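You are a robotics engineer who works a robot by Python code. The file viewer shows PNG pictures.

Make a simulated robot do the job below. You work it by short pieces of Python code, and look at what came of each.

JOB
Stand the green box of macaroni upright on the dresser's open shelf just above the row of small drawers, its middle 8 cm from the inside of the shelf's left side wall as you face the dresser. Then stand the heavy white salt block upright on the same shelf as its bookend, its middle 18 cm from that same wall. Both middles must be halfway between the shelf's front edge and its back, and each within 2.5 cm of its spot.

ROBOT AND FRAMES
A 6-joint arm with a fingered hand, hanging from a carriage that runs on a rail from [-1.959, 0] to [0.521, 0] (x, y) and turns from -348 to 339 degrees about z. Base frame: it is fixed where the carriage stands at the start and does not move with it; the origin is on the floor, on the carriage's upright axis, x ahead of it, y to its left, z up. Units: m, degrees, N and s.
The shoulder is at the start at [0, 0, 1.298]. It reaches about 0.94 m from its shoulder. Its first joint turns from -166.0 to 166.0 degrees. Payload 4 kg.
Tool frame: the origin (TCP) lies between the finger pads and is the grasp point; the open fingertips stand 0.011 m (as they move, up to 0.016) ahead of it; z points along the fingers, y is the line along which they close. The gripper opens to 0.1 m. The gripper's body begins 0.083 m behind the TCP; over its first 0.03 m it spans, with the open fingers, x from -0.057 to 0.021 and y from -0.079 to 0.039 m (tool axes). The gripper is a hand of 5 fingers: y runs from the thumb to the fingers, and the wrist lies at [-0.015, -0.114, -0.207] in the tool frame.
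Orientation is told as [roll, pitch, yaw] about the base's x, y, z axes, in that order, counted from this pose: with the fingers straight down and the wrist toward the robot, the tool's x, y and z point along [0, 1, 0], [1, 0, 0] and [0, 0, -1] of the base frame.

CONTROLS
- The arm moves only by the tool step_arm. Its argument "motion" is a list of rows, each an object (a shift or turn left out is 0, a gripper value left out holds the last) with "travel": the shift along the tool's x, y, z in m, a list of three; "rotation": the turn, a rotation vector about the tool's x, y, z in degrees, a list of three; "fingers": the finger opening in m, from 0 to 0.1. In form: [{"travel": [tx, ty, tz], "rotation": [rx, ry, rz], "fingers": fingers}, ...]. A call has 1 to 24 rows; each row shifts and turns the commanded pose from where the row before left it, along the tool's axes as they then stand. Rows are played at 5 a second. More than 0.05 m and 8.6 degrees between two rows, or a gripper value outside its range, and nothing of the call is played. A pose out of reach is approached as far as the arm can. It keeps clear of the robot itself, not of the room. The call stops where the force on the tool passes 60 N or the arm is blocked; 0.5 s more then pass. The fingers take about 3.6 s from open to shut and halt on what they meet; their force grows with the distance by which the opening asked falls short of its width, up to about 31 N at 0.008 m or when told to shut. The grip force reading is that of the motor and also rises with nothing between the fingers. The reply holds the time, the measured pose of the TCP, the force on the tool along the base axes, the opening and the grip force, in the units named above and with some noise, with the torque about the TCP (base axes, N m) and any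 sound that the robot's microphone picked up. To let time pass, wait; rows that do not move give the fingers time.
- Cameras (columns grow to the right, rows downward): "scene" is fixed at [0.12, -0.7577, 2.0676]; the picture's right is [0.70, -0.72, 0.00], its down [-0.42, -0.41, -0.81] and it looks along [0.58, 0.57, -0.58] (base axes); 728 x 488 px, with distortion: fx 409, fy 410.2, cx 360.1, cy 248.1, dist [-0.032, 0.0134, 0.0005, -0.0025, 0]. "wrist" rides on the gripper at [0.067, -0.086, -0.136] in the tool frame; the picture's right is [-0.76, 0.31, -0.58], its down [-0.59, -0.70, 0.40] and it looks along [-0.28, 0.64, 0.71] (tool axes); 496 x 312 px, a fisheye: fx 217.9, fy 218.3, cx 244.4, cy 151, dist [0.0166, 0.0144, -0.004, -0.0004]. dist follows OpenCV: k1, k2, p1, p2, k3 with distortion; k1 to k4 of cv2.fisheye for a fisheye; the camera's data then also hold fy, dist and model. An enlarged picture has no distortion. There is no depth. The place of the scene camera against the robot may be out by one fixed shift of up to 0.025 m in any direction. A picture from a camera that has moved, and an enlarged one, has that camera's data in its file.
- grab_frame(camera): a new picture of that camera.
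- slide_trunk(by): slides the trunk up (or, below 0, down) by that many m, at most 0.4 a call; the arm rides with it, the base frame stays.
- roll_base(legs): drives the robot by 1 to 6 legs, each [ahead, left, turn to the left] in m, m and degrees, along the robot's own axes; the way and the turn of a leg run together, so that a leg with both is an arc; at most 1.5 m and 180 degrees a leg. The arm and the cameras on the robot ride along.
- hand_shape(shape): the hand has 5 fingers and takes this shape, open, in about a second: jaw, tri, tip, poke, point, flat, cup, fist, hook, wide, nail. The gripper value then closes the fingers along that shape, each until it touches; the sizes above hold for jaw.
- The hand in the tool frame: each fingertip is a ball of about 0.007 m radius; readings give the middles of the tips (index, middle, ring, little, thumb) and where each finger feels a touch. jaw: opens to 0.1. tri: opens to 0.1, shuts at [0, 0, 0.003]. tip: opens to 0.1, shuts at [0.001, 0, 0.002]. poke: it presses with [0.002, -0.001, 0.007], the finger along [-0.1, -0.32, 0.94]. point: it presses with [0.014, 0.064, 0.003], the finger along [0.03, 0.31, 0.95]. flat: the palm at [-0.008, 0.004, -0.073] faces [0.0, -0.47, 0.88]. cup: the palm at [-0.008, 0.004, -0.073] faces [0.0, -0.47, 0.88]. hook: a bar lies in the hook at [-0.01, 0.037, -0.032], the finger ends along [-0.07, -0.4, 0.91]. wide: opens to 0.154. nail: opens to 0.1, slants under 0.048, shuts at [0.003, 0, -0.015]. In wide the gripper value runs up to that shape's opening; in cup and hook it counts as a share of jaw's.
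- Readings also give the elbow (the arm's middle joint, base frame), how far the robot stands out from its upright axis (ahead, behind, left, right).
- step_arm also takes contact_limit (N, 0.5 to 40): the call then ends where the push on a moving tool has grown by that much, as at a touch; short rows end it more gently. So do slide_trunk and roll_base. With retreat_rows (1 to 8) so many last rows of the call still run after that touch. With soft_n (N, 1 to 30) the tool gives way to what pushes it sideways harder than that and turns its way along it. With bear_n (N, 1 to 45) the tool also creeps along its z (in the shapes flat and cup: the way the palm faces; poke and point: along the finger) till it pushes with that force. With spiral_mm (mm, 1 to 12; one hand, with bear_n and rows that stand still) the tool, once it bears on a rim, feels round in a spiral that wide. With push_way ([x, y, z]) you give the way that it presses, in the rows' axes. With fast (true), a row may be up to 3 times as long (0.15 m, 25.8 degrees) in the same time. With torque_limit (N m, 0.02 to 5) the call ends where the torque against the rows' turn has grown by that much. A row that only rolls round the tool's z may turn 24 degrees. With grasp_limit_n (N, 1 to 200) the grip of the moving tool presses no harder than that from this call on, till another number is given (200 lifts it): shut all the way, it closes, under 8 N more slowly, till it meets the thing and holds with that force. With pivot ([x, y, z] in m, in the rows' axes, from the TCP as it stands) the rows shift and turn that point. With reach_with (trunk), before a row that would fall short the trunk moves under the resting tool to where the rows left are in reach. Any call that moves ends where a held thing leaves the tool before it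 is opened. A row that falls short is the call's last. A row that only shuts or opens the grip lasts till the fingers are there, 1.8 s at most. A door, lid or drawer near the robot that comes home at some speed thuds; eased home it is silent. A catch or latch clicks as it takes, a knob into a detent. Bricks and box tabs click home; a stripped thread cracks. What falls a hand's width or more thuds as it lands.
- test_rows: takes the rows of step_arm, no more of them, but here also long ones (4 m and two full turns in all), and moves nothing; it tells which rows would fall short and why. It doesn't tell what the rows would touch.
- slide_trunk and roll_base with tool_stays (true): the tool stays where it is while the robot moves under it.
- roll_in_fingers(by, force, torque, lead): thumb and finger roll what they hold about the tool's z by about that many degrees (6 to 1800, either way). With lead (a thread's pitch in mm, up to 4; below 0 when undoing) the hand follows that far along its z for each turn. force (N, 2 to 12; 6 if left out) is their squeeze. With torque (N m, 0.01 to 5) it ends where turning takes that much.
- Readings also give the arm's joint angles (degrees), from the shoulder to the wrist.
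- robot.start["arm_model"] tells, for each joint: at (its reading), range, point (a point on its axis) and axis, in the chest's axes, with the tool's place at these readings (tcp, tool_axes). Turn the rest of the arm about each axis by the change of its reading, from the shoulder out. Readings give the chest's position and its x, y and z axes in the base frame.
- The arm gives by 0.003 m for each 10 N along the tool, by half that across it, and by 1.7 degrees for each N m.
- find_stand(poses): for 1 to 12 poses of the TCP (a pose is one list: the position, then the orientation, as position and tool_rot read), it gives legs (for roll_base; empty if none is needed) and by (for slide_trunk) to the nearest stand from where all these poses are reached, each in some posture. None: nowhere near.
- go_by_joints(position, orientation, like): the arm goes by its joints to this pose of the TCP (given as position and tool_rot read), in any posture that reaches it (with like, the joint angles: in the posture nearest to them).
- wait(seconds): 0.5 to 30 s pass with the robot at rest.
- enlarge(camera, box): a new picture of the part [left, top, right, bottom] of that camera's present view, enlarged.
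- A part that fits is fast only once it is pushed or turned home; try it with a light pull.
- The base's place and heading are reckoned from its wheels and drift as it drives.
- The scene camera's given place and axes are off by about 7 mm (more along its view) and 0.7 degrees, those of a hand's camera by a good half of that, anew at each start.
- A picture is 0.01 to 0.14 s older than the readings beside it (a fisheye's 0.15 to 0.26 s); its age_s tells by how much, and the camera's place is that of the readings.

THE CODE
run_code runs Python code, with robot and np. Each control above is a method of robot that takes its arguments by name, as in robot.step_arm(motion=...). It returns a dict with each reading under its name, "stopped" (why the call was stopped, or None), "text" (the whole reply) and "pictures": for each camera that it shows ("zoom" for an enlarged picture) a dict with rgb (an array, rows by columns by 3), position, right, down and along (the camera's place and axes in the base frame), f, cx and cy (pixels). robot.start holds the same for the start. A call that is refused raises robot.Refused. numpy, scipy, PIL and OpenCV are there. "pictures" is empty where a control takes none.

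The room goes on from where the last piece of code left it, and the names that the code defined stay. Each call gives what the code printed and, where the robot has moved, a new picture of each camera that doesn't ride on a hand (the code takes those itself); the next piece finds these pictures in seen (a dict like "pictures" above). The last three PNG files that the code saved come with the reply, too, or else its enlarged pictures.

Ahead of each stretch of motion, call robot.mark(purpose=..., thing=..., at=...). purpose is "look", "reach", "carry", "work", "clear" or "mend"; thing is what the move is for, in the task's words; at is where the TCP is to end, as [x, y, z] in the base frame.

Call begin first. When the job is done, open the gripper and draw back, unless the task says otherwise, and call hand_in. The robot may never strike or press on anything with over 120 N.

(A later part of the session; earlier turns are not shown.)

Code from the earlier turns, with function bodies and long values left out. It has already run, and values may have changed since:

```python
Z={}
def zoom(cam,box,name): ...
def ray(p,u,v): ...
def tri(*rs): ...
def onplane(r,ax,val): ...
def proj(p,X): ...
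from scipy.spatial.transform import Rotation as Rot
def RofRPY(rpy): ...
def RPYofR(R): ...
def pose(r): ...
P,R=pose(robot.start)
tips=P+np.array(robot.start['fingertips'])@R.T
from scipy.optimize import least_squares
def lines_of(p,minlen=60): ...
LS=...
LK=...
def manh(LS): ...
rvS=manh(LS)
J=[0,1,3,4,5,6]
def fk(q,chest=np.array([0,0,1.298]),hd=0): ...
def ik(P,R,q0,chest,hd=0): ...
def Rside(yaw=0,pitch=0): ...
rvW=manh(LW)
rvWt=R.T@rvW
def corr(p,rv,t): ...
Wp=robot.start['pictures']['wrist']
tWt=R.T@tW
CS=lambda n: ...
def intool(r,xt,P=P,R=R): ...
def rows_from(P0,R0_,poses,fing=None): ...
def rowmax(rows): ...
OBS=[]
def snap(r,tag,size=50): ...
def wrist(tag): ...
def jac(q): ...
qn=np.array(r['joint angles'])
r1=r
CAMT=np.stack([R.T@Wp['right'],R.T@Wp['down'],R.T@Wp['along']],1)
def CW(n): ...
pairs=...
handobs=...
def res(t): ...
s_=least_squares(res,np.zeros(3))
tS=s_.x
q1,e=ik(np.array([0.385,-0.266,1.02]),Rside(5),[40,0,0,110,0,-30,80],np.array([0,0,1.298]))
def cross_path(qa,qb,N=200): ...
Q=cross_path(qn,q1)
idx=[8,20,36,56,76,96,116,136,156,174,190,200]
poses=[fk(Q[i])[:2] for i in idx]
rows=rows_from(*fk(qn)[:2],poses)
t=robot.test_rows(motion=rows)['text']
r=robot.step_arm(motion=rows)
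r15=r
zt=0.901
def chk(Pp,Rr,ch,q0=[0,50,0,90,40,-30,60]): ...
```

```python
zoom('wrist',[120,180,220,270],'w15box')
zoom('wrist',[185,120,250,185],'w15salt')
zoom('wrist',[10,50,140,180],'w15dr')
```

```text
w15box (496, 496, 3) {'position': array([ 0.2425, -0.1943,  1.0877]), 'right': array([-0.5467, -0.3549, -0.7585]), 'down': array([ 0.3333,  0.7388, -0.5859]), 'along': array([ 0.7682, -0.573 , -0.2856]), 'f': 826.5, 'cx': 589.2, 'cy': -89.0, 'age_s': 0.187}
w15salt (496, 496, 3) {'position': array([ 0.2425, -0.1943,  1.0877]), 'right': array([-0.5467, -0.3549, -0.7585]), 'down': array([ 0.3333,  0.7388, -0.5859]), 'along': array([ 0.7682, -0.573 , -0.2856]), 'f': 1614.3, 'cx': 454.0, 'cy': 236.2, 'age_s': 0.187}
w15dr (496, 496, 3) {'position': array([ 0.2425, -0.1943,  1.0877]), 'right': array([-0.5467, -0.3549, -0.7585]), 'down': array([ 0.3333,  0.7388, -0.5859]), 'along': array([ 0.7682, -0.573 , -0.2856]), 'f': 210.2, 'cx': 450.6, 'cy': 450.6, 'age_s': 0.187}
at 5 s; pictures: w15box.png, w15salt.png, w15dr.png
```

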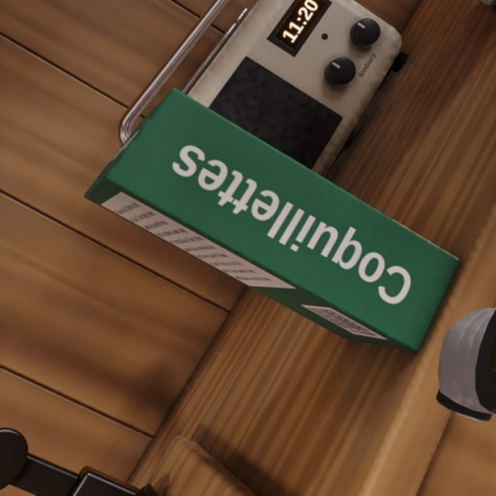

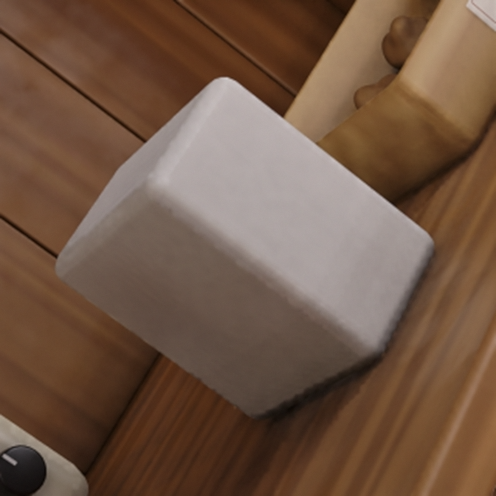

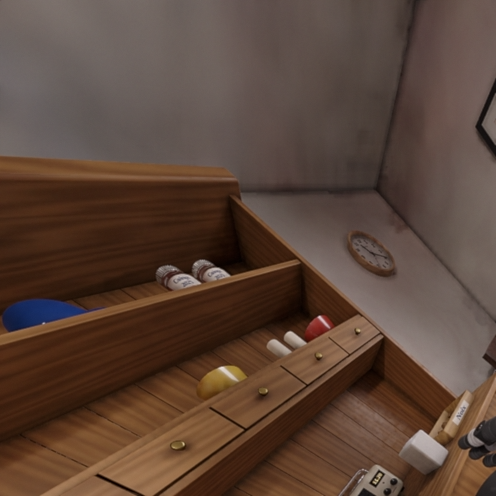

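```python
new=[('zbox',(402,59),'w15box',(84,197)),('zbox',(263,180),'w15box',(103,176)),('zbox',(329,229),'w15box',(174,88)),('zbox',(258,370),'w15box',(416,351)),('zbox',(320,421),'w15box',(460,260)),
('zsalt',(252,200),'w15salt',(152,182)),('zsalt',(364,279),'w15salt',(221,72)),('zsalt',(326,403),'w15salt',(439,240)),('zsalt',(220,322),'w15salt',(381,354)),('zsalt',(353,77),'w15salt',(52,270)),
('zsh3',(75,161),'w15dr',(178,444)),('zsh3',(218,231),'w15dr',(264,390)),('zsh3',(398,319),'w15dr',(319,355)),('zsh3',(632,434),'w15dr',(358,330))]
pairs+=new
s_=least_squares(res,np.zeros(3));tS=s_.x;print(tS,s_.fun)
for a,ua,b,ub in new: print(a,b,tri(ray(CS(a),*ua),ray(CW(b),*ub))[0])
print('wrist only',tri(ray(CW('w15box'),103,176),ray(CW('w1box'),275,133)),tri(ray(CW('w15box'),174,88),ray(CW('w1box'),356,141)),tri(ray(CW('w15box'),416,351),ray(CW('w1box'),162,486)))
from scipy.spatial.transform import Slerp
from scipy.interpolate import CubicSpline
def path(P0,R0_,way,n,ease=True):
    Ps=np.array([P0]+[np.array(w[0],float) for w in way]);Rs=Rot.from_matrix([R0_]+[w[1] for w in way])
    d=np.r_[0,np.cumsum(np.linalg.norm(np.diff(Ps,axis=0),axis=1)+1e-6)];d/=d[-1]
    cs=CubicSpline(d,Ps,bc_type='natural');sl=Slerp(d,Rs)
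    w=np.ones(n)
    if ease and n>=5: w[0]=w[-1]=0.35;w[1]=w[-2]=0.75
    s=np.clip(np.cumsum(w)/w.sum(),0,1)
    return [(cs(x),sl(x).as_matrix()) for x in s]
def brief(r):
    print('\n'.join(l for l in r['text'].split('\n') if not l.startswith(('chest axes','stands out','shape','joints allow'))));print('stopped:',r['stopped'])
def go(way,n,fing=None,test=True,ease=True,**kw):
    global r
    P0,R0_=pose(r)
    rows=rows_from(P0,R0_,path(P0,R0_,way,n,ease),fing);print(rowmax(rows))
    if test:
        t=robot.test_rows(motion=rows)['text']
        assert t.startswith('every row'),t
    r=robot.step_arm(motion=rows,**kw);brief(r);return r
robot.mark(purpose='reach',thing='green box of macaroni',at=[0.735,-0.26,1.015])
go([([0.665,-0.262,1.015],Rside(5))],9)
r2=r;wrist('w2');snap(r,'h2',70)
```

```text
[-0.0053  0.003   0.0162] [-0.0032  0.0017  0.0004 -0.003   0.002   0.0011 -0.0034 -0.0011 -0.0019
 -0.0039 -0.001  -0.002  -0.0037 -0.0011 -0.0019 -0.0041 -0.0006 -0.0017
 -0.0004 -0.0001 -0.0006  0.0012 -0.001   0.0011  0.0036  0.0008  0.0002
  0.0002  0.0005 -0.0016 -0.0018 -0.0002 -0.0038 -0.0012 -0.0011  0.0016
  0.0004  0.0014  0.0026  0.0017  0.      0.0049  0.004  -0.0023 -0.0012
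  0.0026  0.0021  0.0011 -0.0041 -0.0072 -0.0076 -0.0085 -0.0003  0.0001
  0.0008]
zbox w15box [ 0.8234 -0.246   1.0784]
zbox w15box [ 0.7017 -0.2459  1.0798]
zbox w15box [ 0.703  -0.294   1.0784]
zbox w15box [ 0.7029 -0.2445  0.8991]
zbox w15box [ 0.704  -0.2937  0.8974]
zsalt w15salt [ 0.783  -0.5303  1.0138]
zsalt w15salt [ 0.7852 -0.5952  1.0139]
zsalt w15salt [ 0.7842 -0.5966  0.8944]
zsalt w15salt [ 0.7818 -0.5304  0.8964]
zsalt w15salt [ 0.8875 -0.5303  1.0139]
zsh3 w15dr [ 0.9153 -0.2574  1.4205]
zsh3 w15dr [ 0.9174 -0.4684  1.4178]
zsh3 w15dr [ 0.9198 -0.6792  1.4157]
zsh3 w15dr [ 0.9212 -0.8919  1.4136]
wrist only (array([ 0.7048, -0.2452,  1.0778]), [0.002448558985230011, 0.002448558985230457]) (array([ 0.7064, -0.2946,  1.0771]), [0.0012583176755899335, 0.0012583176755895941]) (array([ 0.7004, -0.2416,  0.8995]), [0.002070287288155741, 0.0020702872881558842])
(9, np.float64(0.038692223454645375), np.float64(0.04165048896736202))
clock: 7.2
position: [0.6618, -0.2634, 1.0138]
tool_rot: [89.8, -0.2, -85.2]
force: [-0.2, -0.1, -0.7]
moment: [0.01, -0.01, -0.03]
gripper_width: 0.0998
grip_force: 0.0
fingertips: [[0.0056, 0.0546, 0.0006], [-0.0112, 0.0566, 0.0041], [-0.0288, 0.0572, 0.0001], [-0.0433, 0.0534, -0.021], [0.0003, -0.0573, 0.0037]]
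joint angles: [18.3, 18.2, 0.0, 85.5, 14.2, -13.2, 86.4]
elbow: [0.1433, -0.0479, 0.9582]
trunk travel left (down, up): [-0.411, 0.189]
robot x, y, heading: [0.0004, -0.0009, 0.1]
chest position: [-0.0014, -0.0004, 1.298]
stopped: None
h2 [[511.0, 258.0], [518.0, 278.0], [513.0, 309.0], [476.0, 359.0], [313.0, 121.0]]
at 7 s; pictures: scene, w2.png, h2.png
```

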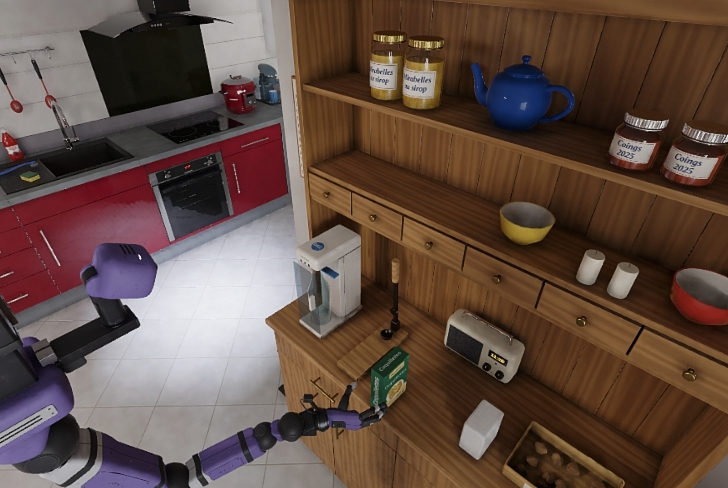

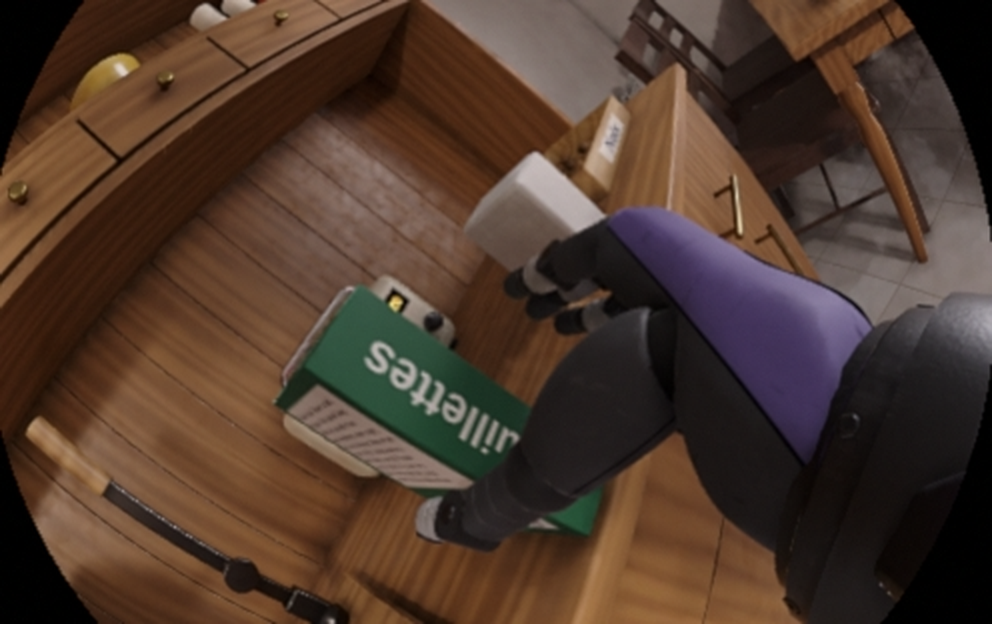

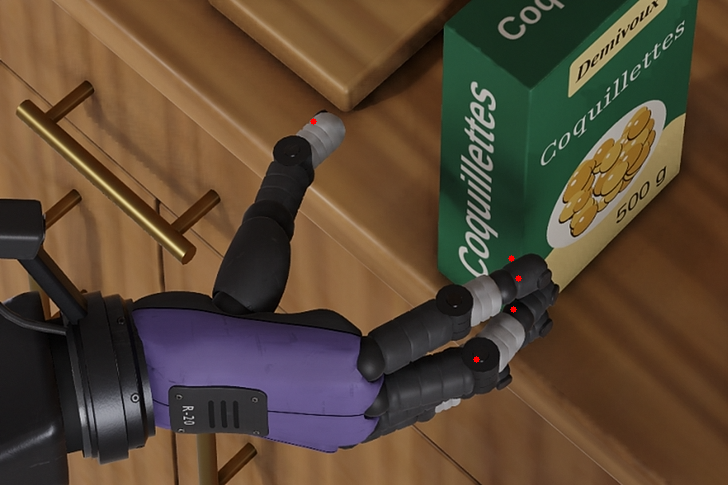

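```python
def wlines(boxes):
    L=[]
    for bx in boxes: L+=lines_of(robot.enlarge(camera='wrist',box=bx)['pictures']['zoom'],40)
    return L
LW2=wlines([[20,20,140,140],[110,0,230,120],[20,120,140,240],[200,0,320,110],[300,10,420,130],[100,210,200,310],[250,220,340,310]])
rv2=manh(LW2);P2,R2=pose(r2);print('tool-frame',np.degrees(R2.T@rv2),np.degrees(rvWt))
for rr in (robot.start,r1,r15,r2):
    p_,R_,_=fk(np.array(rr['joint angles']),np.array(rr['chest position']));print(p_-rr['position'],Rot.from_matrix(R_@pose(rr)[1].T).as_rotvec(degrees=True))
for n,rr in (('w1',r1),('w15',r15),('w2',r2)):
    p_,R_=pose(rr);print(R_.T@(Z[n]['position']-p_),R_.T@Z[n]['along'],R_.T@Z[n]['right'])
zoom('wrist',[125,130,215,220],'w2box')
zoom('wrist',[0,10,110,120],'w2dr')
zoom('wrist',[225,65,305,145],'w2salt')
```

```text
[-0.2942 -0.2128 -0.2534] [13 59 78] 0.0019165526332488787
tool-frame [-0.2552  0.1866 -0.3101] [-0.2775  0.0451 -0.11  ]
[-0.0017 -0.0008 -0.0005] [ 0.0914  0.094  -0.0225]
[-0.001  -0.0005  0.0004] [ 0.0658  0.0188 -0.0566]
[-0.002  -0.0014  0.0006] [ 0.0021  0.032  -0.0709]
[-0.0007 -0.0011 -0.0008] [-0.0649 -0.1263  0.0735]
[ 0.0671 -0.0856 -0.136 ] [-0.2845  0.6411  0.7128] [-0.7572  0.3058 -0.5773]
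[ 0.0672 -0.0849 -0.1368] [-0.2846  0.6413  0.7126] [-0.7564  0.3065 -0.5779]
[ 0.0655 -0.0855 -0.1352] [-0.2817  0.6403  0.7145] [-0.7585  0.3074 -0.5746]
w2box (496, 496, 3) {'position': array([ 0.5201, -0.1893,  1.0795]), 'right': array([-0.5493, -0.3573, -0.7554]), 'down': array([ 0.3368,  0.7327, -0.5914]), 'along': array([ 0.7647, -0.5793, -0.282 ]), 'f': 1008.7, 'cx': 633.0, 'cy': 119.0, 'age_s': 0.202}
w2dr (496, 496, 3) {'position': array([ 0.5201, -0.1893,  1.0795]), 'right': array([-0.5493, -0.3573, -0.7554]), 'down': array([ 0.3368,  0.7327, -0.5914]), 'along': array([ 0.7647, -0.5793, -0.282 ]), 'f': 250.3, 'cx': 536.5, 'cy': 536.5, 'age_s': 0.202}
w2salt (496, 496, 3) {'position': array([ 0.5201, -0.1893,  1.0795]), 'right': array([-0.5493, -0.3573, -0.7554]), 'down': array([ 0.3368,  0.7327, -0.5914]), 'along': array([ 0.7647, -0.5793, -0.282 ]), 'f': 1246.9, 'cx': 119.2, 'cy': 530.4, 'age_s': 0.202}
at 7 s; pictures: w2box.png, w2dr.png, w2salt.png
```

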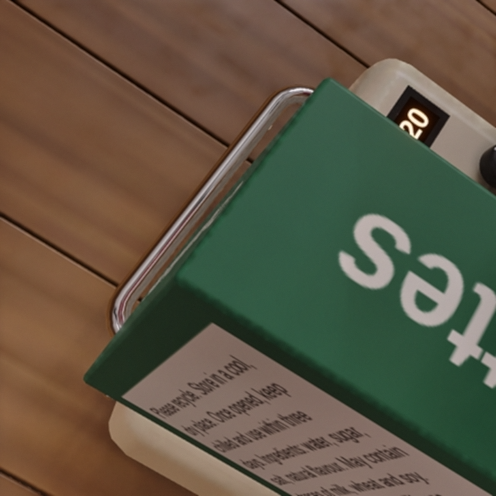

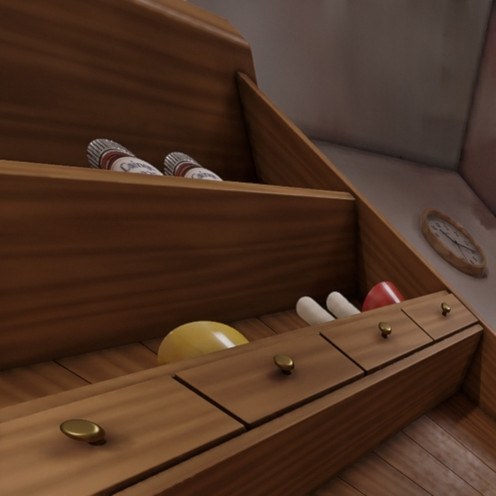

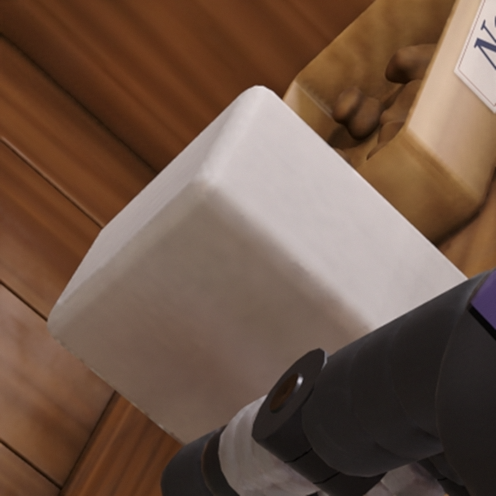

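```python
PT={
'cornT':[('zs1',179,182),('zw1',92,128),('w1left',99,364)],
'cornL':[('zs1',180,198),('zw1',79,161),('w1left',121,388)],
'soda':[('zs1',386,254),('zw1',395,338),('w1left',460,292)],
'drw':[('zs1',223,289),('zw1',48,330),('w1left',263,474)],
'piv':[('zs1',657,154),('zw2',130,128),('w1',208.7,30.5),('w15',118,267.7),('w2',119.7,287.2)],
'bTfl':[('zbox',402,59),('zw2',294,253),('w1box',141,91),('w15box',84,197),('w2box',83,379)],
'bTnl':[('zbox',263,180),('zw2',338,331),('w1box',275,133),('w15box',103,176),('w2box',173,271)],
'bTnr':[('zbox',329,229),('w1box',356,141),('w15box',174,88),('w2box',327,76)],
'bBnl':[('zbox',258,370),('w1box',162,486),('w15box',416,351),('w2',295,267.5)],
'bBnr':[('zbox',320,421),('w15box',460,260)],
'sTnl':[('zsalt',252,200),('w1salt',308,189),('w15salt',152,182),('w2salt',202,177)],
'sTnr':[('zsalt',364,279),('w1salt',401,190),('w15salt',221,72),('w2salt',258,80)],
'sTfl':[('zsalt',353,77),('w1salt',153,126),('w15salt',52,270),('w2salt',43,325)],
'sBnr':[('zsalt',326,403),('w1salt',277,416),('w15salt',439,240)],
'sBnl':[('zsalt',220,322),('w1salt',194,421),('w15salt',381,354)],
'k3':[('zsh3',75,161),('w15dr',178,444),('w2dr',82,430)],
'k4':[('zsh3',218,231),('w15dr',264,390),('w2dr',284,362)],
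'k5':[('zsh3',398,319),('w15dr',319,355),('w2dr',385,328)],
'k6':[('zsh3',632,434),('w15dr',358,330),('w2dr',446,308)],
}
VIEW={'zw1':0,'zw2':0,'zwf':0}
def view(n):
    if n in VIEW: return VIEW[n]
    for pre,v in (('w15',2),('w1',1),('w2',3),('w3',4),('w4',5),('w5',6),('w6',7),('w7',8),('w8',9)):
        if n.startswith(pre): return v
    return None
handobs+=[('h2',(530,272),OBS[1][2][0]),('h2',(328,126),OBS[1][2][4]),('h2',(540,294),OBS[1][2][1])]
wtips=[('zwf',(203,83),tips[0]),('zwf',(228,107),tips[1]),('zwf',(260,125),tips[2])]
rvS0=manh(LS+LK)
MAN={0:rvW,3:rv2}
NV=10
def camx(n,x):
    p=Z[n];v=view(n)
    if v is None: return corr(p,x[0:3],x[3:6])
    Rt=np.stack([p['right'],p['down'],p['along']],1)@np.linalg.inv(CAMT)
    e=x[13+6*v:19+6*v]
    return corr(p,Rt@x[6:9]+e[:3],Rt@x[9:12]+e[3:])
def BA():
    global X,PTS,rvS,tS,rvWt,tWt
    names=list(PT);x0=np.r_[rvS,tS,rvWt,tWt,0,np.zeros(6*NV)]
    p0=np.concatenate([tri(*[ray(camx(n,x0),u,v) for n,u,v in PT[k]])[0] for k in names])
    n0=len(x0)
    loc={}
    def dirc(n,u,v):
        if (n,u,v) not in loc:
            p=Z[n];loc[n,u,v]=np.linalg.solve(np.stack([p['right'],p['down'],p['along']],1),ray(p,u,v)[1])
        return loc[n,u,v]
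    def f(x):
        cams={};out=[]
        def err(n,u,v,Xp,sm):
            key=view(n)
            if key not in cams:
                c=camx(n,x);cams[key]=(c['position'],np.stack([c['right'],c['down'],c['along']],1))
            o,M=cams[key];d=M@dirc(n,u,v);w=Xp-o;L=np.linalg.norm(w)
            return (w/L-d)*L/np.hypot(sm,L*1.0/Z[n]['f'])
        for i,k in enumerate(names):
            for n,u,v in PT[k]: out.append(err(n,u,v,x[n0+3*i:n0+3*i+3],0.0015 if k[0] in 'sc' else 0.0006))
        for n,uv,Xp in handobs: out.append(err(n,*uv,Xp,0.002))
        for n,uv,Xp in wtips: out.append(err(n,*uv,Xp,0.003))
        yaw=np.array([0,0,x[12]])
        out+=[(x[0:3]-rvS0-yaw)/np.radians(0.07),x[3:6]/0.018,x[6:9]/np.radians(0.4),x[9:12]/0.004,[x[12]/np.radians(0.2)]]
        for v in range(NV):
            e=x[13+6*v:19+6*v];out+=[e[:3]/np.radians(0.12),e[3:]/0.001]
        for v,rv in MAN.items():
            n=[k for k in Z if view(k)==v][0];p=Z[n]
            Rt=np.stack([p['right'],p['down'],p['along']],1)@np.linalg.inv(CAMT)
            out.append((Rt@x[6:9]+x[13+6*v:16+6*v]-rv-yaw)/np.radians(0.1))
        return np.concatenate(out)
    s=least_squares(f,np.r_[x0,p0],loss='soft_l1',f_scale=2,x_scale=0.003)
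    X=s.x;PTS={k:X[n0+3*i:n0+3*i+3] for i,k in enumerate(names)}
    rvS,tS,rvWt,tWt=X[0:3],X[3:6],X[6:9],X[9:12]
    print('cost',s.cost,len(s.fun),'max',np.abs(s.fun).max(),'\nS',np.degrees(rvS),tS,'\nW',np.degrees(rvWt),tWt,'yaw',np.degrees(X[12]))
    for k in names: print(k,PTS[k])
BA()
```

```text
[-0.2478  0.121  -0.768 ] [ 81  81 152] 0.0018106514553993195
cost 25.73659661377901 316 max 2.7052498806044736 
S [-0.2246  0.1345 -0.727 ] [-0.0018  0.0155  0.0065] 
W [-0.1545  0.0749 -0.3276] [ 0.0041 -0.004  -0.0022] yaw 0.06411938330510802
cornT [0.6918 0.3188 0.8975]
cornL [0.6888 0.3174 0.8765]
soda [0.7715 0.0783 0.9045]
drw [0.7084 0.2962 0.7314]
piv [ 0.974  -0.098   1.0208]
bTfl [ 0.8187 -0.2381  1.0792]
bTnl [ 0.6989 -0.2383  1.0802]
bTnr [ 0.6994 -0.2863  1.0797]
bBnl [ 0.6988 -0.238   0.9012]
bBnr [ 0.6997 -0.2869  0.9004]
sTnl [ 0.7771 -0.5203  1.018 ]
sTnr [ 0.7784 -0.5843  1.0187]
sTfl [ 0.8804 -0.5198  1.0187]
sBnr [ 0.7775 -0.5858  0.9014]
sBnl [ 0.7753 -0.5206  0.9023]
k3 [ 0.9131 -0.2454  1.4161]
k4 [ 0.9138 -0.4548  1.4158]
k5 [ 0.9148 -0.6638  1.4157]
k6 [ 0.9158 -0.8737  1.4149]
at 7 s; pictures: none, as the robot has not moved
```

```python
robot.mark(purpose='reach',thing='green box of macaroni',at=[0.739,-0.2625,1.015])
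go([([0.739,-0.2625,1.015],Rside(5))],5,fing=[0.1,0.097,0.093,0.088,0.083])
assert r['stopped'] is None
r=robot.step_arm(motion=[{'fingers':0.0},{'fingers':0.0}],grasp_limit_n=22);brief(r)
r3=r;wrist('w3');snap(r,'h3',80)
```

```text
(5, np.float64(0.024129553488668166), np.float64(0.1083160813807138))
clock: 8.7
position: [0.7404, -0.2634, 1.0173]
tool_rot: [89.8, -0.2, -85.2]
force: [0.7, -0.6, 1.2]
moment: [-0.03, 0.01, 0.0]
gripper_width: 0.0827
grip_force: 0.0
fingertips: [[0.006, 0.048, 0.0014], [-0.0112, 0.0483, 0.0029], [-0.0272, 0.0485, -0.0005], [-0.0427, 0.0478, -0.0188], [0.0001, -0.0492, 0.0026]]
joint angles: [15.2, 31.1, 0.0, 65.9, 17.0, -6.6, 87.7]
elbow: [0.2152, -0.0611, 0.9994]
trunk travel left (down, up): [-0.411, 0.189]
robot x, y, heading: [0.0004, -0.0009, 0.1]
chest position: [-0.0015, -0.0004, 1.2979]
stopped: None
clock: 11.5
position: [0.7404, -0.2634, 1.0172]
tool_rot: [89.9, -0.4, -85.2]
force: [0.5, -1.3, 0.3]
mean force: [0.18, -0.59, 0.03]
moment: [-0.07, -0.02, 0.03]
gripper_width: 0.0467
grip_force: 22.1
fingertips: [[0.0054, 0.0288, 0.004], [-0.0113, 0.0291, 0.0033], [-0.0282, 0.0285, -0.0002], [-0.0445, 0.0511, -0.0188], [-0.0004, -0.0305, 0.0028]]
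touch: [[0.0062, 0.0255, 0.0047], [-0.0107, 0.0244, 0.0036], [-0.028, 0.0243, 0.001], -, [0.0004, -0.0247, 0.0023]]
joint angles: [15.3, 31.0, 0.0, 65.9, 17.0, -6.5, 87.6]
elbow: [0.2152, -0.0611, 0.9994]
trunk travel left (down, up): [-0.411, 0.189]
robot x, y, heading: [0.0004, -0.0009, 0.1]
chest position: [-0.0014, -0.0005, 1.2979]
stopped: None
h3 [[451.0, 224.0], [449.0, 245.0], [443.0, 270.0], [457.0, 338.0], [355.0, 172.0]]
at 12 s; pictures: scene, w3.png, h3.png
```

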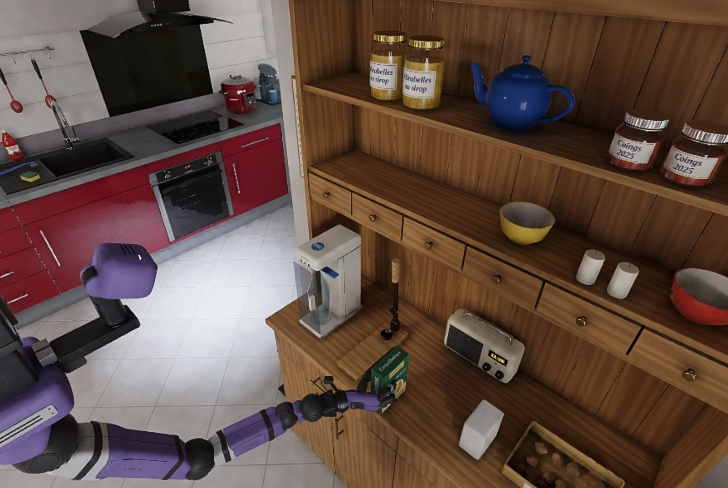

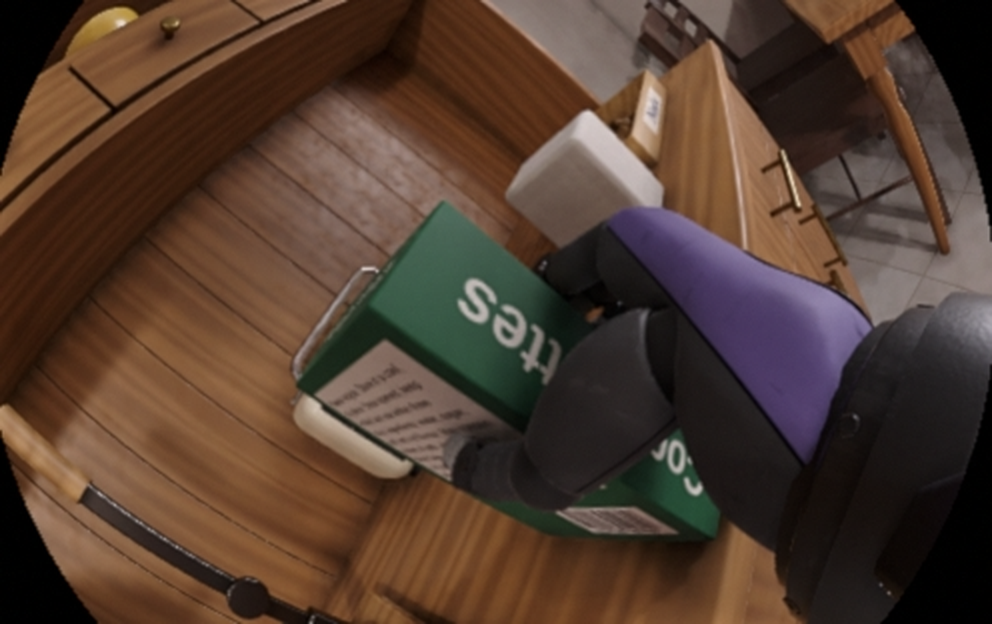

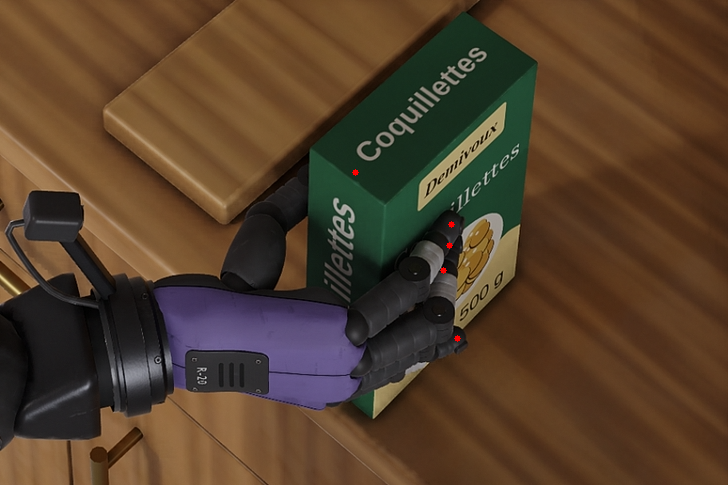

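```python
top=np.array([onplane(ray(CS('h3'),*uv),2,1.08) for uv in [(310,149),(385,205),(538,62),(465,12)]]);print(top,top.mean(0))
print('yaw',np.degrees(np.arctan2(*((top[2]+top[3]-top[0]-top[1])[[1,0]]))))
robot.mark(purpose='carry',thing='green box of macaroni',at=[1.03,0.198,1.587])
r=robot.slide_trunk(by=0.18);brief(r)
r4=r;wrist('w4');snap(r,'h4',90)
```

```text
[[ 0.6981 -0.2385  1.08  ]
 [ 0.6988 -0.2865  1.08  ]
 [ 0.8177 -0.2864  1.08  ]
 [ 0.8173 -0.2388  1.08  ]] [ 0.758  -0.2625  1.08  ]
yaw -0.044277502130053104
clock: 14.3
position: [0.7403, -0.2614, 1.1963]
tool_rot: [90.0, 0.0, -85.1]
force: [-0.5, -0.8, -5.5]
moment: [0.01, 0.08, 0.0]
gripper_width: 0.0432
grip_force: 21.8
fingertips: [[0.0054, 0.0288, 0.004], [-0.0113, 0.0291, 0.0033], [-0.0282, 0.0285, -0.0002], [-0.0429, 0.0387, -0.0143], [-0.0007, -0.0293, 0.0019]]
touch: [[0.0054, 0.0242, 0.0039], [-0.0109, 0.0252, 0.0034], [-0.0284, 0.024, 0.0003], -, [0.0005, -0.0253, 0.002]]
joint angles: [15.3, 31.0, 0.0, 66.1, 16.9, -6.7, 87.9]
elbow: [0.2143, -0.0586, 1.1805]
trunk travel left (down, up): [-0.591, 0.009]
robot x, y, heading: [0.0004, -0.0009, 0.1]
chest position: [-0.0003, 0.0008, 1.4777]
stopped: None
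h4 [[449.0, 224.0], [447.0, 247.0], [440.0, 272.0], [440.0, 317.0], [356.0, 182.0]]
at 14 s; pictures: scene, w4.png, h4.png
```

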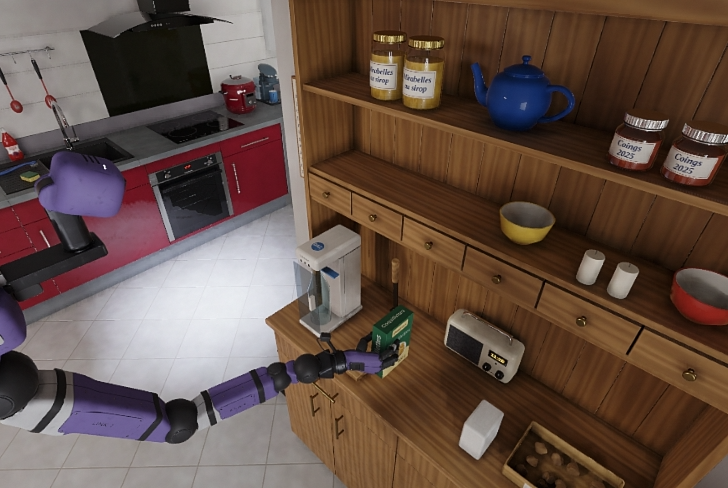

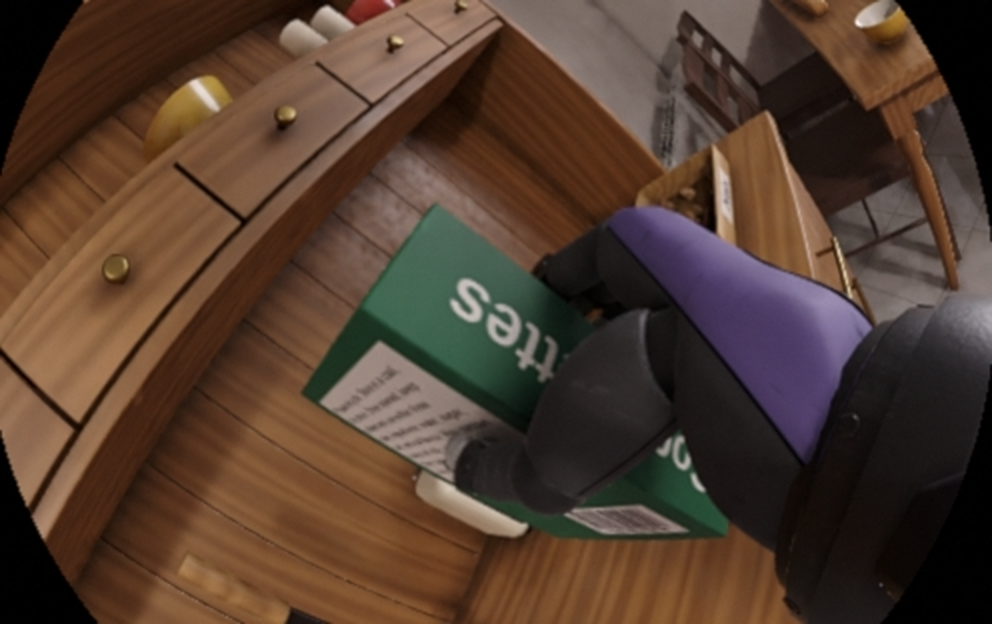

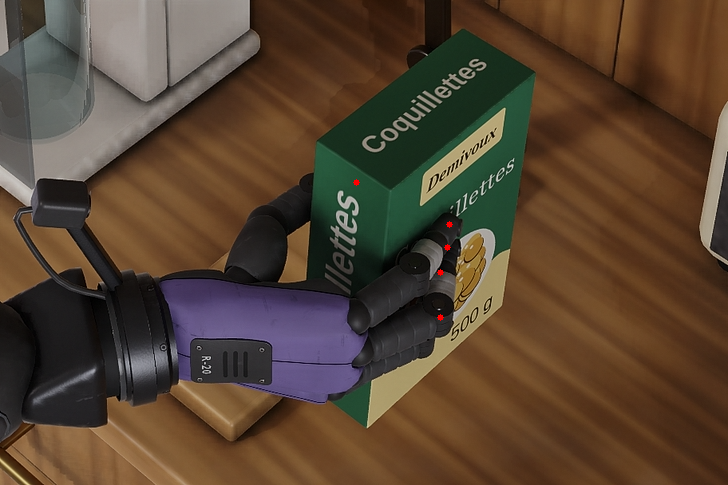

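```python
zt=0.9005
print('side wall foot', [onplane(ray(camx('zw1',X),*uv),2,zt) for uv in [(247,80),(265,99),(328,62)]],[onplane(ray(camx('w1left',X),*uv),2,zt) for uv in [(256,240),(277,240)]])
print('back edge',onplane(ray(CS('zs1'),540,14),2,zt),onplane(ray(CS('zs1'),727,126),2,zt))
print('knob1',onplane(ray(CS('zsh2'),259,420),2,1.416),'knob2',onplane(ray(CS('zshelf'),382,479),2,1.416))
for y in (0.272,0.277,0.282):
    print(y,'front',onplane(ray(CS('zsh2'),152,216),1,y),'back',onplane(ray(CS('zsh2'),455,95),1,y),'wall front',onplane(ray(CS('zsh2'),133,216),1,y),
     'upper',onplane(ray(CS('zshelf'),177,92),1,y))
way=[([0.745,-0.08,1.47],Rside(5,-1)),([0.75,0.19,1.62],Rside(5,-2))]
q=r['joint angles']
for Pp,Rr in path(*pose(r),way,18):
    c=chk(Pp,Rr,[0,0,1.478],q);q=c[0];print(Pp,*c)
```

```text
side wall foot [array([0.9348, 0.2996, 0.9005]), array([0.9353, 0.279 , 0.9005]), array([1.1565, 0.2768, 0.9005])] [array([0.9315, 0.301 , 0.9005]), array([0.9318, 0.2813, 0.9005])]
back edge [1.1577 0.2308 0.9005] [ 1.159  -0.052   0.9005]
knob1 [0.9124 0.1736 1.416 ] knob2 [ 0.915  -0.0335  1.416 ]
0.272 front [0.9357 0.272  1.483 ] back [1.1489 0.272  1.4825] wall front [0.9239 0.272  1.4869] upper [0.935  0.272  1.7351]
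0.277 front [0.9398 0.277  1.4801] back [1.154  0.277  1.4795] wall front [0.9279 0.277  1.484 ] upper [0.939  0.277  1.7334]
0.282 front [0.9438 0.282  1.4772] back [1.159  0.282  1.4766] wall front [0.9319 0.282  1.4812] upper [0.943  0.282  1.7318]
[ 0.7405 -0.2549  1.209 ] [14. 31.  0. 69. 18. -9. 87.] 0.0 -0.109
[ 0.7409 -0.241   1.2362] [ 13.  31.   0.  74.  20. -13.  85.] 0.0 -0.116
[ 0.7414 -0.2222  1.2721] [ 10.  31.   0.  79.  23. -19.  82.] 0.0 -0.124
[ 0.742  -0.2027  1.3074] [  8.  33.   0.  83.  27. -23.  79.] 0.0 -0.129
[ 0.7425 -0.1824  1.3417] [  5.  35.   0.  87.  31. -27.  75.] 0.0 -0.122
[ 0.7431 -0.161   1.3748] [  2.  37.   0.  89.  35. -30.  71.] 0.0 -0.117
[ 0.7437 -0.1381  1.4063] [ -1.  40.   0.  90.  40. -32.  66.] 0.0 -0.113
[ 0.7443 -0.1135  1.436 ] [ -4.  43.   0.  91.  45. -34.  61.] 0.0 -0.112
[ 0.7449 -0.0869  1.4636] [ -7.  46.   0.  91.  50. -34.  56.] 0.0 -0.113
[ 0.7455 -0.0581  1.4887] [-11.  50.   0.  90.  55. -33.  52.] 0.0 -0.116
[ 0.7461 -0.0272  1.5115] [-15.  54.   0.  88.  59. -32.  49.] 0.0 -0.121
[0.7467 0.0056 1.5324] [-18.  57.   0.  85.  62. -30.  46.] 0.0 -0.125
[0.7473 0.0399 1.5516] [-22.  61.   0.  82.  65. -27.  45.] 0.0 -0.122
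[0.748  0.0754 1.5695] [-25.  65.   0.  77.  67. -24.  45.] 0.0 -0.114
[0.7486 0.1118 1.5864] [-29.  69.   0.  71.  69. -21.  46.] 0.0 -0.103
[0.7493 0.1489 1.6026] [-32.  73.   0.  64.  70. -18.  48.] 0.0 -0.09
[0.7498 0.1769 1.6145] [-34.  77.   0.  57.  71. -15.  50.] 0.0 -0.077
[0.75 0.19 1.62] [-35.  79.   0.  53.  71. -14.  52.] 0.0 -0.07
at 14 s; pictures: none, as the robot has not moved
```

```python
robot.mark(purpose='carry',thing='green box of macaroni',at=[1.033,0.199,1.595])
way=[([0.75,-0.08,1.47],Rside(5,-1)),([0.76,0.185,1.627],Rside(5,-2))]
go(way,18)
r5=r;wrist('w5');snap(r,'h5',90)
```

```text
(18, np.float64(0.04038759138278435), np.float64(0.12752702960213227))
clock: 18.4
position: [0.7615, 0.1815, 1.6261]
tool_rot: [92.0, -0.1, -84.8]
force: [0.4, -0.3, -5.5]
moment: [-0.05, 0.1, 0.01]
gripper_width: 0.0429
grip_force: 22.1
fingertips: [[0.0062, 0.0286, 0.005], [-0.0113, 0.0291, 0.0033], [-0.0282, 0.0285, -0.0002], [-0.0422, 0.0441, -0.0155], [-0.0007, -0.0293, 0.0019]]
touch: [[0.0051, 0.0239, 0.0036], [-0.0109, 0.0239, 0.0037], [-0.0286, 0.0237, 0.0011], -, [-0.0004, -0.0258, 0.0023]]
joint angles: [-33.8, 80.5, 0.0, 49.8, 69.9, -14.1, 53.7]
elbow: [0.3102, 0.2058, 1.4547]
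trunk travel left (down, up): [-0.591, 0.009]
robot x, y, heading: [0.0004, -0.0009, 0.1]
chest position: [-0.0003, 0.0006, 1.4778]
stopped: None
h5 [[454.0, 224.0], [456.0, 256.0], [455.0, 288.0], [458.0, 331.0], [376.0, 212.0]]
at 18 s; pictures: scene, w5.png, h5.png
```

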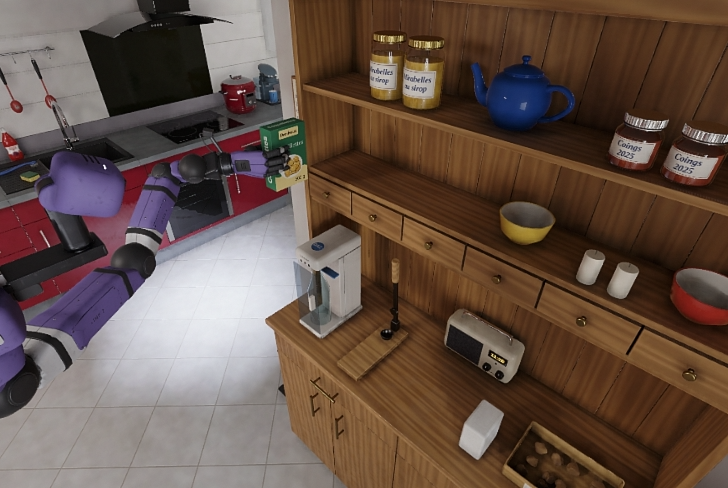

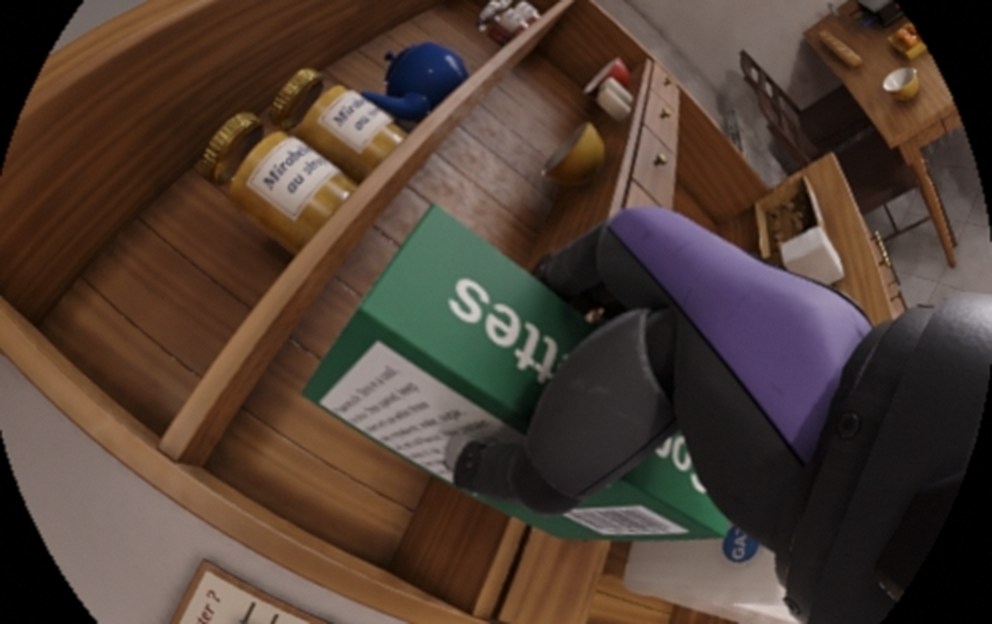

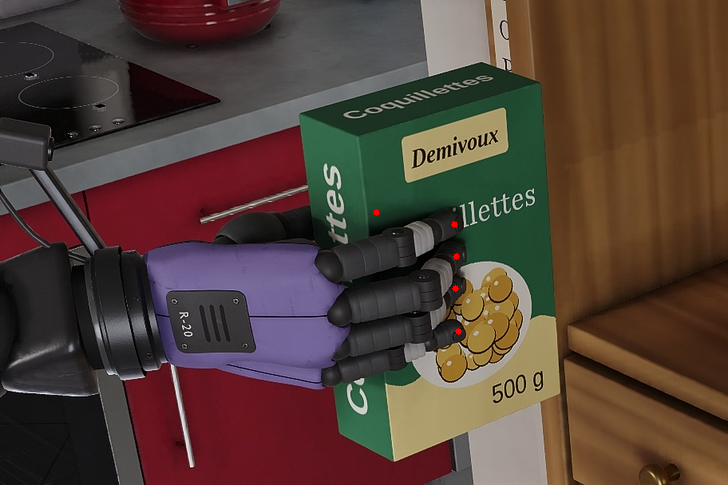

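```python
zoom('wrist',[185,242,265,312],'w5sh')
zoom('wrist',[60,195,120,255],'w5up')
zoom('wrist',[135,95,245,205],'w5box')
```

```text
w5sh (496, 496, 3) {'position': array([0.6157, 0.2543, 1.6881]), 'right': array([-0.5202, -0.3582, -0.7754]), 'down': array([ 0.3531,  0.7364, -0.5771]), 'along': array([ 0.7776, -0.5739, -0.2566]), 'f': 1039.1, 'cx': 364.6, 'cy': -459.6, 'age_s': 0.184}
w5up (496, 496, 3) {'position': array([0.6157, 0.2543, 1.6881]), 'right': array([-0.5202, -0.3582, -0.7754]), 'down': array([ 0.3531,  0.7364, -0.5771]), 'along': array([ 0.7776, -0.5739, -0.2566]), 'f': 870.9, 'cx': 1058.6, 'cy': -149.5, 'age_s': 0.184}
w5box (496, 496, 3) {'position': array([0.6157, 0.2543, 1.6881]), 'right': array([-0.5202, -0.3582, -0.7754]), 'down': array([ 0.3531,  0.7364, -0.5771]), 'along': array([ 0.7776, -0.5739, -0.2566]), 'f': 883.3, 'cx': 493.3, 'cy': 252.4, 'age_s': 0.184}
at 18 s; pictures: w5sh.png, w5up.png, w5box.png
```

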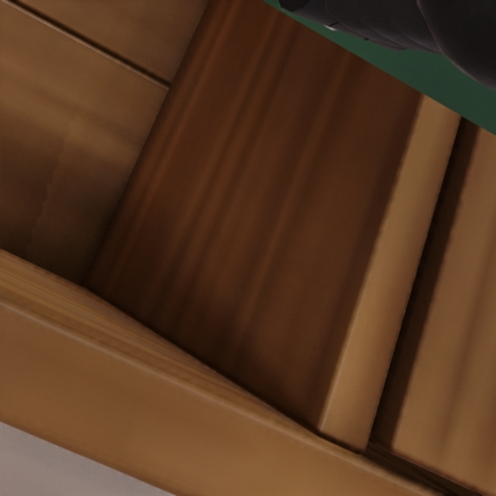

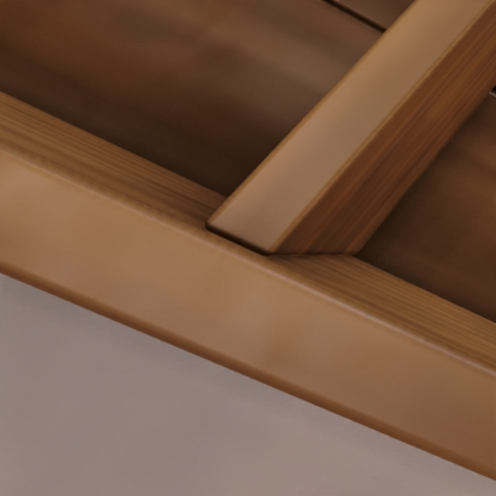

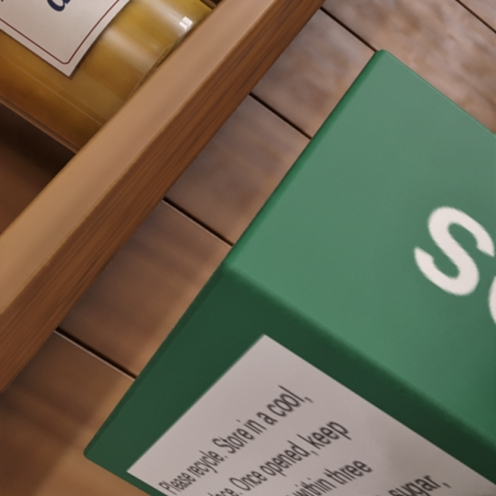

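```python
PT.update({'Hf':[('zsh2',152,216),('w5sh',320,431)],'Hfl':[('zsh2',153,249),('w5sh',363,453)],'Hb':[('zsh2',455,95),('w5sh',85,287)],
'Uf':[('zshelf',177,74),('w5up',208,225)],'Ufl':[('zshelf',177,92),('w5up',269,253)],
'B5nl':[('h5',299,113),('w5box',224,264)],'B5nr':[('h5',360,137),('w5box',381,48)],'B5fl':[('h5',482,62),('w5box',82,454)]})
BA()
def fitbox(obs,dims,c0):
    def f(x):
        M=Rot.from_rotvec(x[3:]).as_matrix();out=[]
        for cam,sg,uv in obs:
            o,d=ray(cam,*uv);out.append(np.cross(x[:3]+M@(np.array(sg)*dims/2)-o,d))
        return np.concatenate(out)
    s=least_squares(f,np.r_[c0,0,0,0]);print('centre',s.x[:3],'rot',np.degrees(s.x[3:]),'res',np.abs(s.fun).max());return s.x
cs,cw=CS('h5'),camx('w5box',X)
BD=np.array([0.12,0.048,0.18])
xb=fitbox([(cs,(-1,1,1),(299,113)),(cs,(-1,-1,1),(360,137)),(cs,(1,1,1),(482,62)),(cs,(1,-1,1),(541,82)),(cs,(1,-1,-1),(559,394)),(cs,(-1,-1,-1),(393,462)),(cs,(-1,1,-1),(338,432)),
 (cw,(-1,1,1),(224,264)),(cw,(-1,-1,1),(381,48)),(cw,(1,1,1),(82,454))],BD,[0.78,0.18,1.6])
print(xb[:3]-r['position'])
```

```text
cost 27.75170538147121 364 max 2.7345129008065285 
S [-0.2197  0.1194 -0.73  ] [-0.0019  0.0157  0.0058] 
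W [-0.1575  0.0356 -0.33  ] [ 0.0044 -0.0041 -0.0023] yaw 0.060775180198407774
cornT [0.692  0.319  0.8972]
cornL [0.689  0.3176 0.8762]
soda [0.7716 0.0783 0.9045]
drw [0.7086 0.2964 0.731 ]
piv [ 0.9739 -0.0979  1.0209]
bTfl [ 0.8186 -0.238   1.0793]
bTnl [ 0.6988 -0.2383  1.0803]
bTnr [ 0.6993 -0.2862  1.0798]
bBnl [ 0.6987 -0.238   0.9013]
bBnr [ 0.6996 -0.2868  0.9005]
sTnl [ 0.7769 -0.5201  1.0182]
sTnr [ 0.7781 -0.5841  1.0189]
sTfl [ 0.8802 -0.5196  1.0188]
sBnr [ 0.7773 -0.5856  0.9017]
sBnl [ 0.7751 -0.5204  0.9025]
k3 [ 0.9128 -0.2453  1.4159]
k4 [ 0.9136 -0.4546  1.4157]
k5 [ 0.9145 -0.6636  1.4155]
k6 [ 0.9155 -0.8733  1.4148]
Hf [0.9401 0.2776 1.4794]
Hfl [0.9399 0.278  1.4625]
Hb [1.1562 0.2793 1.4778]
Uf [0.9419 0.2788 1.75  ]
Ufl [0.9397 0.2785 1.7336]
B5nl [0.7195 0.2064 1.6899]
B5nr [0.7214 0.158  1.6895]
B5fl [0.8387 0.2085 1.6873]
centre [0.7784 0.1849 1.5986] rot [0.8193 1.2009 1.3054] res 0.0008201419197326199
[ 0.0169  0.0034 -0.0275]
at 18 s; pictures: none, as the robot has not moved
```

```python
robot.mark(purpose='carry',thing='green box of macaroni',at=[1.031,0.196,1.596])
r=robot.roll_base(legs=[[0.26,0,0]]);brief(r)
r6=r;wrist('w6');snap(r,'h6',100)
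```

```text
clock: 20.4
position: [1.021, 0.1822, 1.626]
tool_rot: [91.9, -0.2, -84.7]
force: [-0.3, -0.2, -6.2]
moment: [0.0, 0.12, -0.03]
gripper_width: 0.0429
grip_force: 22.2
fingertips: [[0.0062, 0.0286, 0.005], [-0.0113, 0.0291, 0.0033], [-0.0282, 0.0285, -0.0002], [-0.0422, 0.0441, -0.0155], [-0.0007, -0.0293, 0.0019]]
touch: [[0.0063, 0.0245, 0.0046], [-0.0104, 0.0244, 0.0034], [-0.028, 0.024, 0.0009], -, [0.0004, -0.026, 0.0022]]
joint angles: [-33.8, 80.4, 0.0, 50.0, 69.8, -14.3, 53.6]
elbow: [0.5704, 0.2072, 1.4537]
trunk travel left (down, up): [-0.591, 0.009]
robot x, y, heading: [0.2553, -0.0015, -0.2]
chest position: [0.2578, -0.0002, 1.4782]
stopped: None
h6 [[435.0, 230.0], [435.0, 257.0], [432.0, 283.0], [436.0, 316.0], [366.0, 224.0]]
at 20 s; pictures: scene, w6.png, h6.png
```

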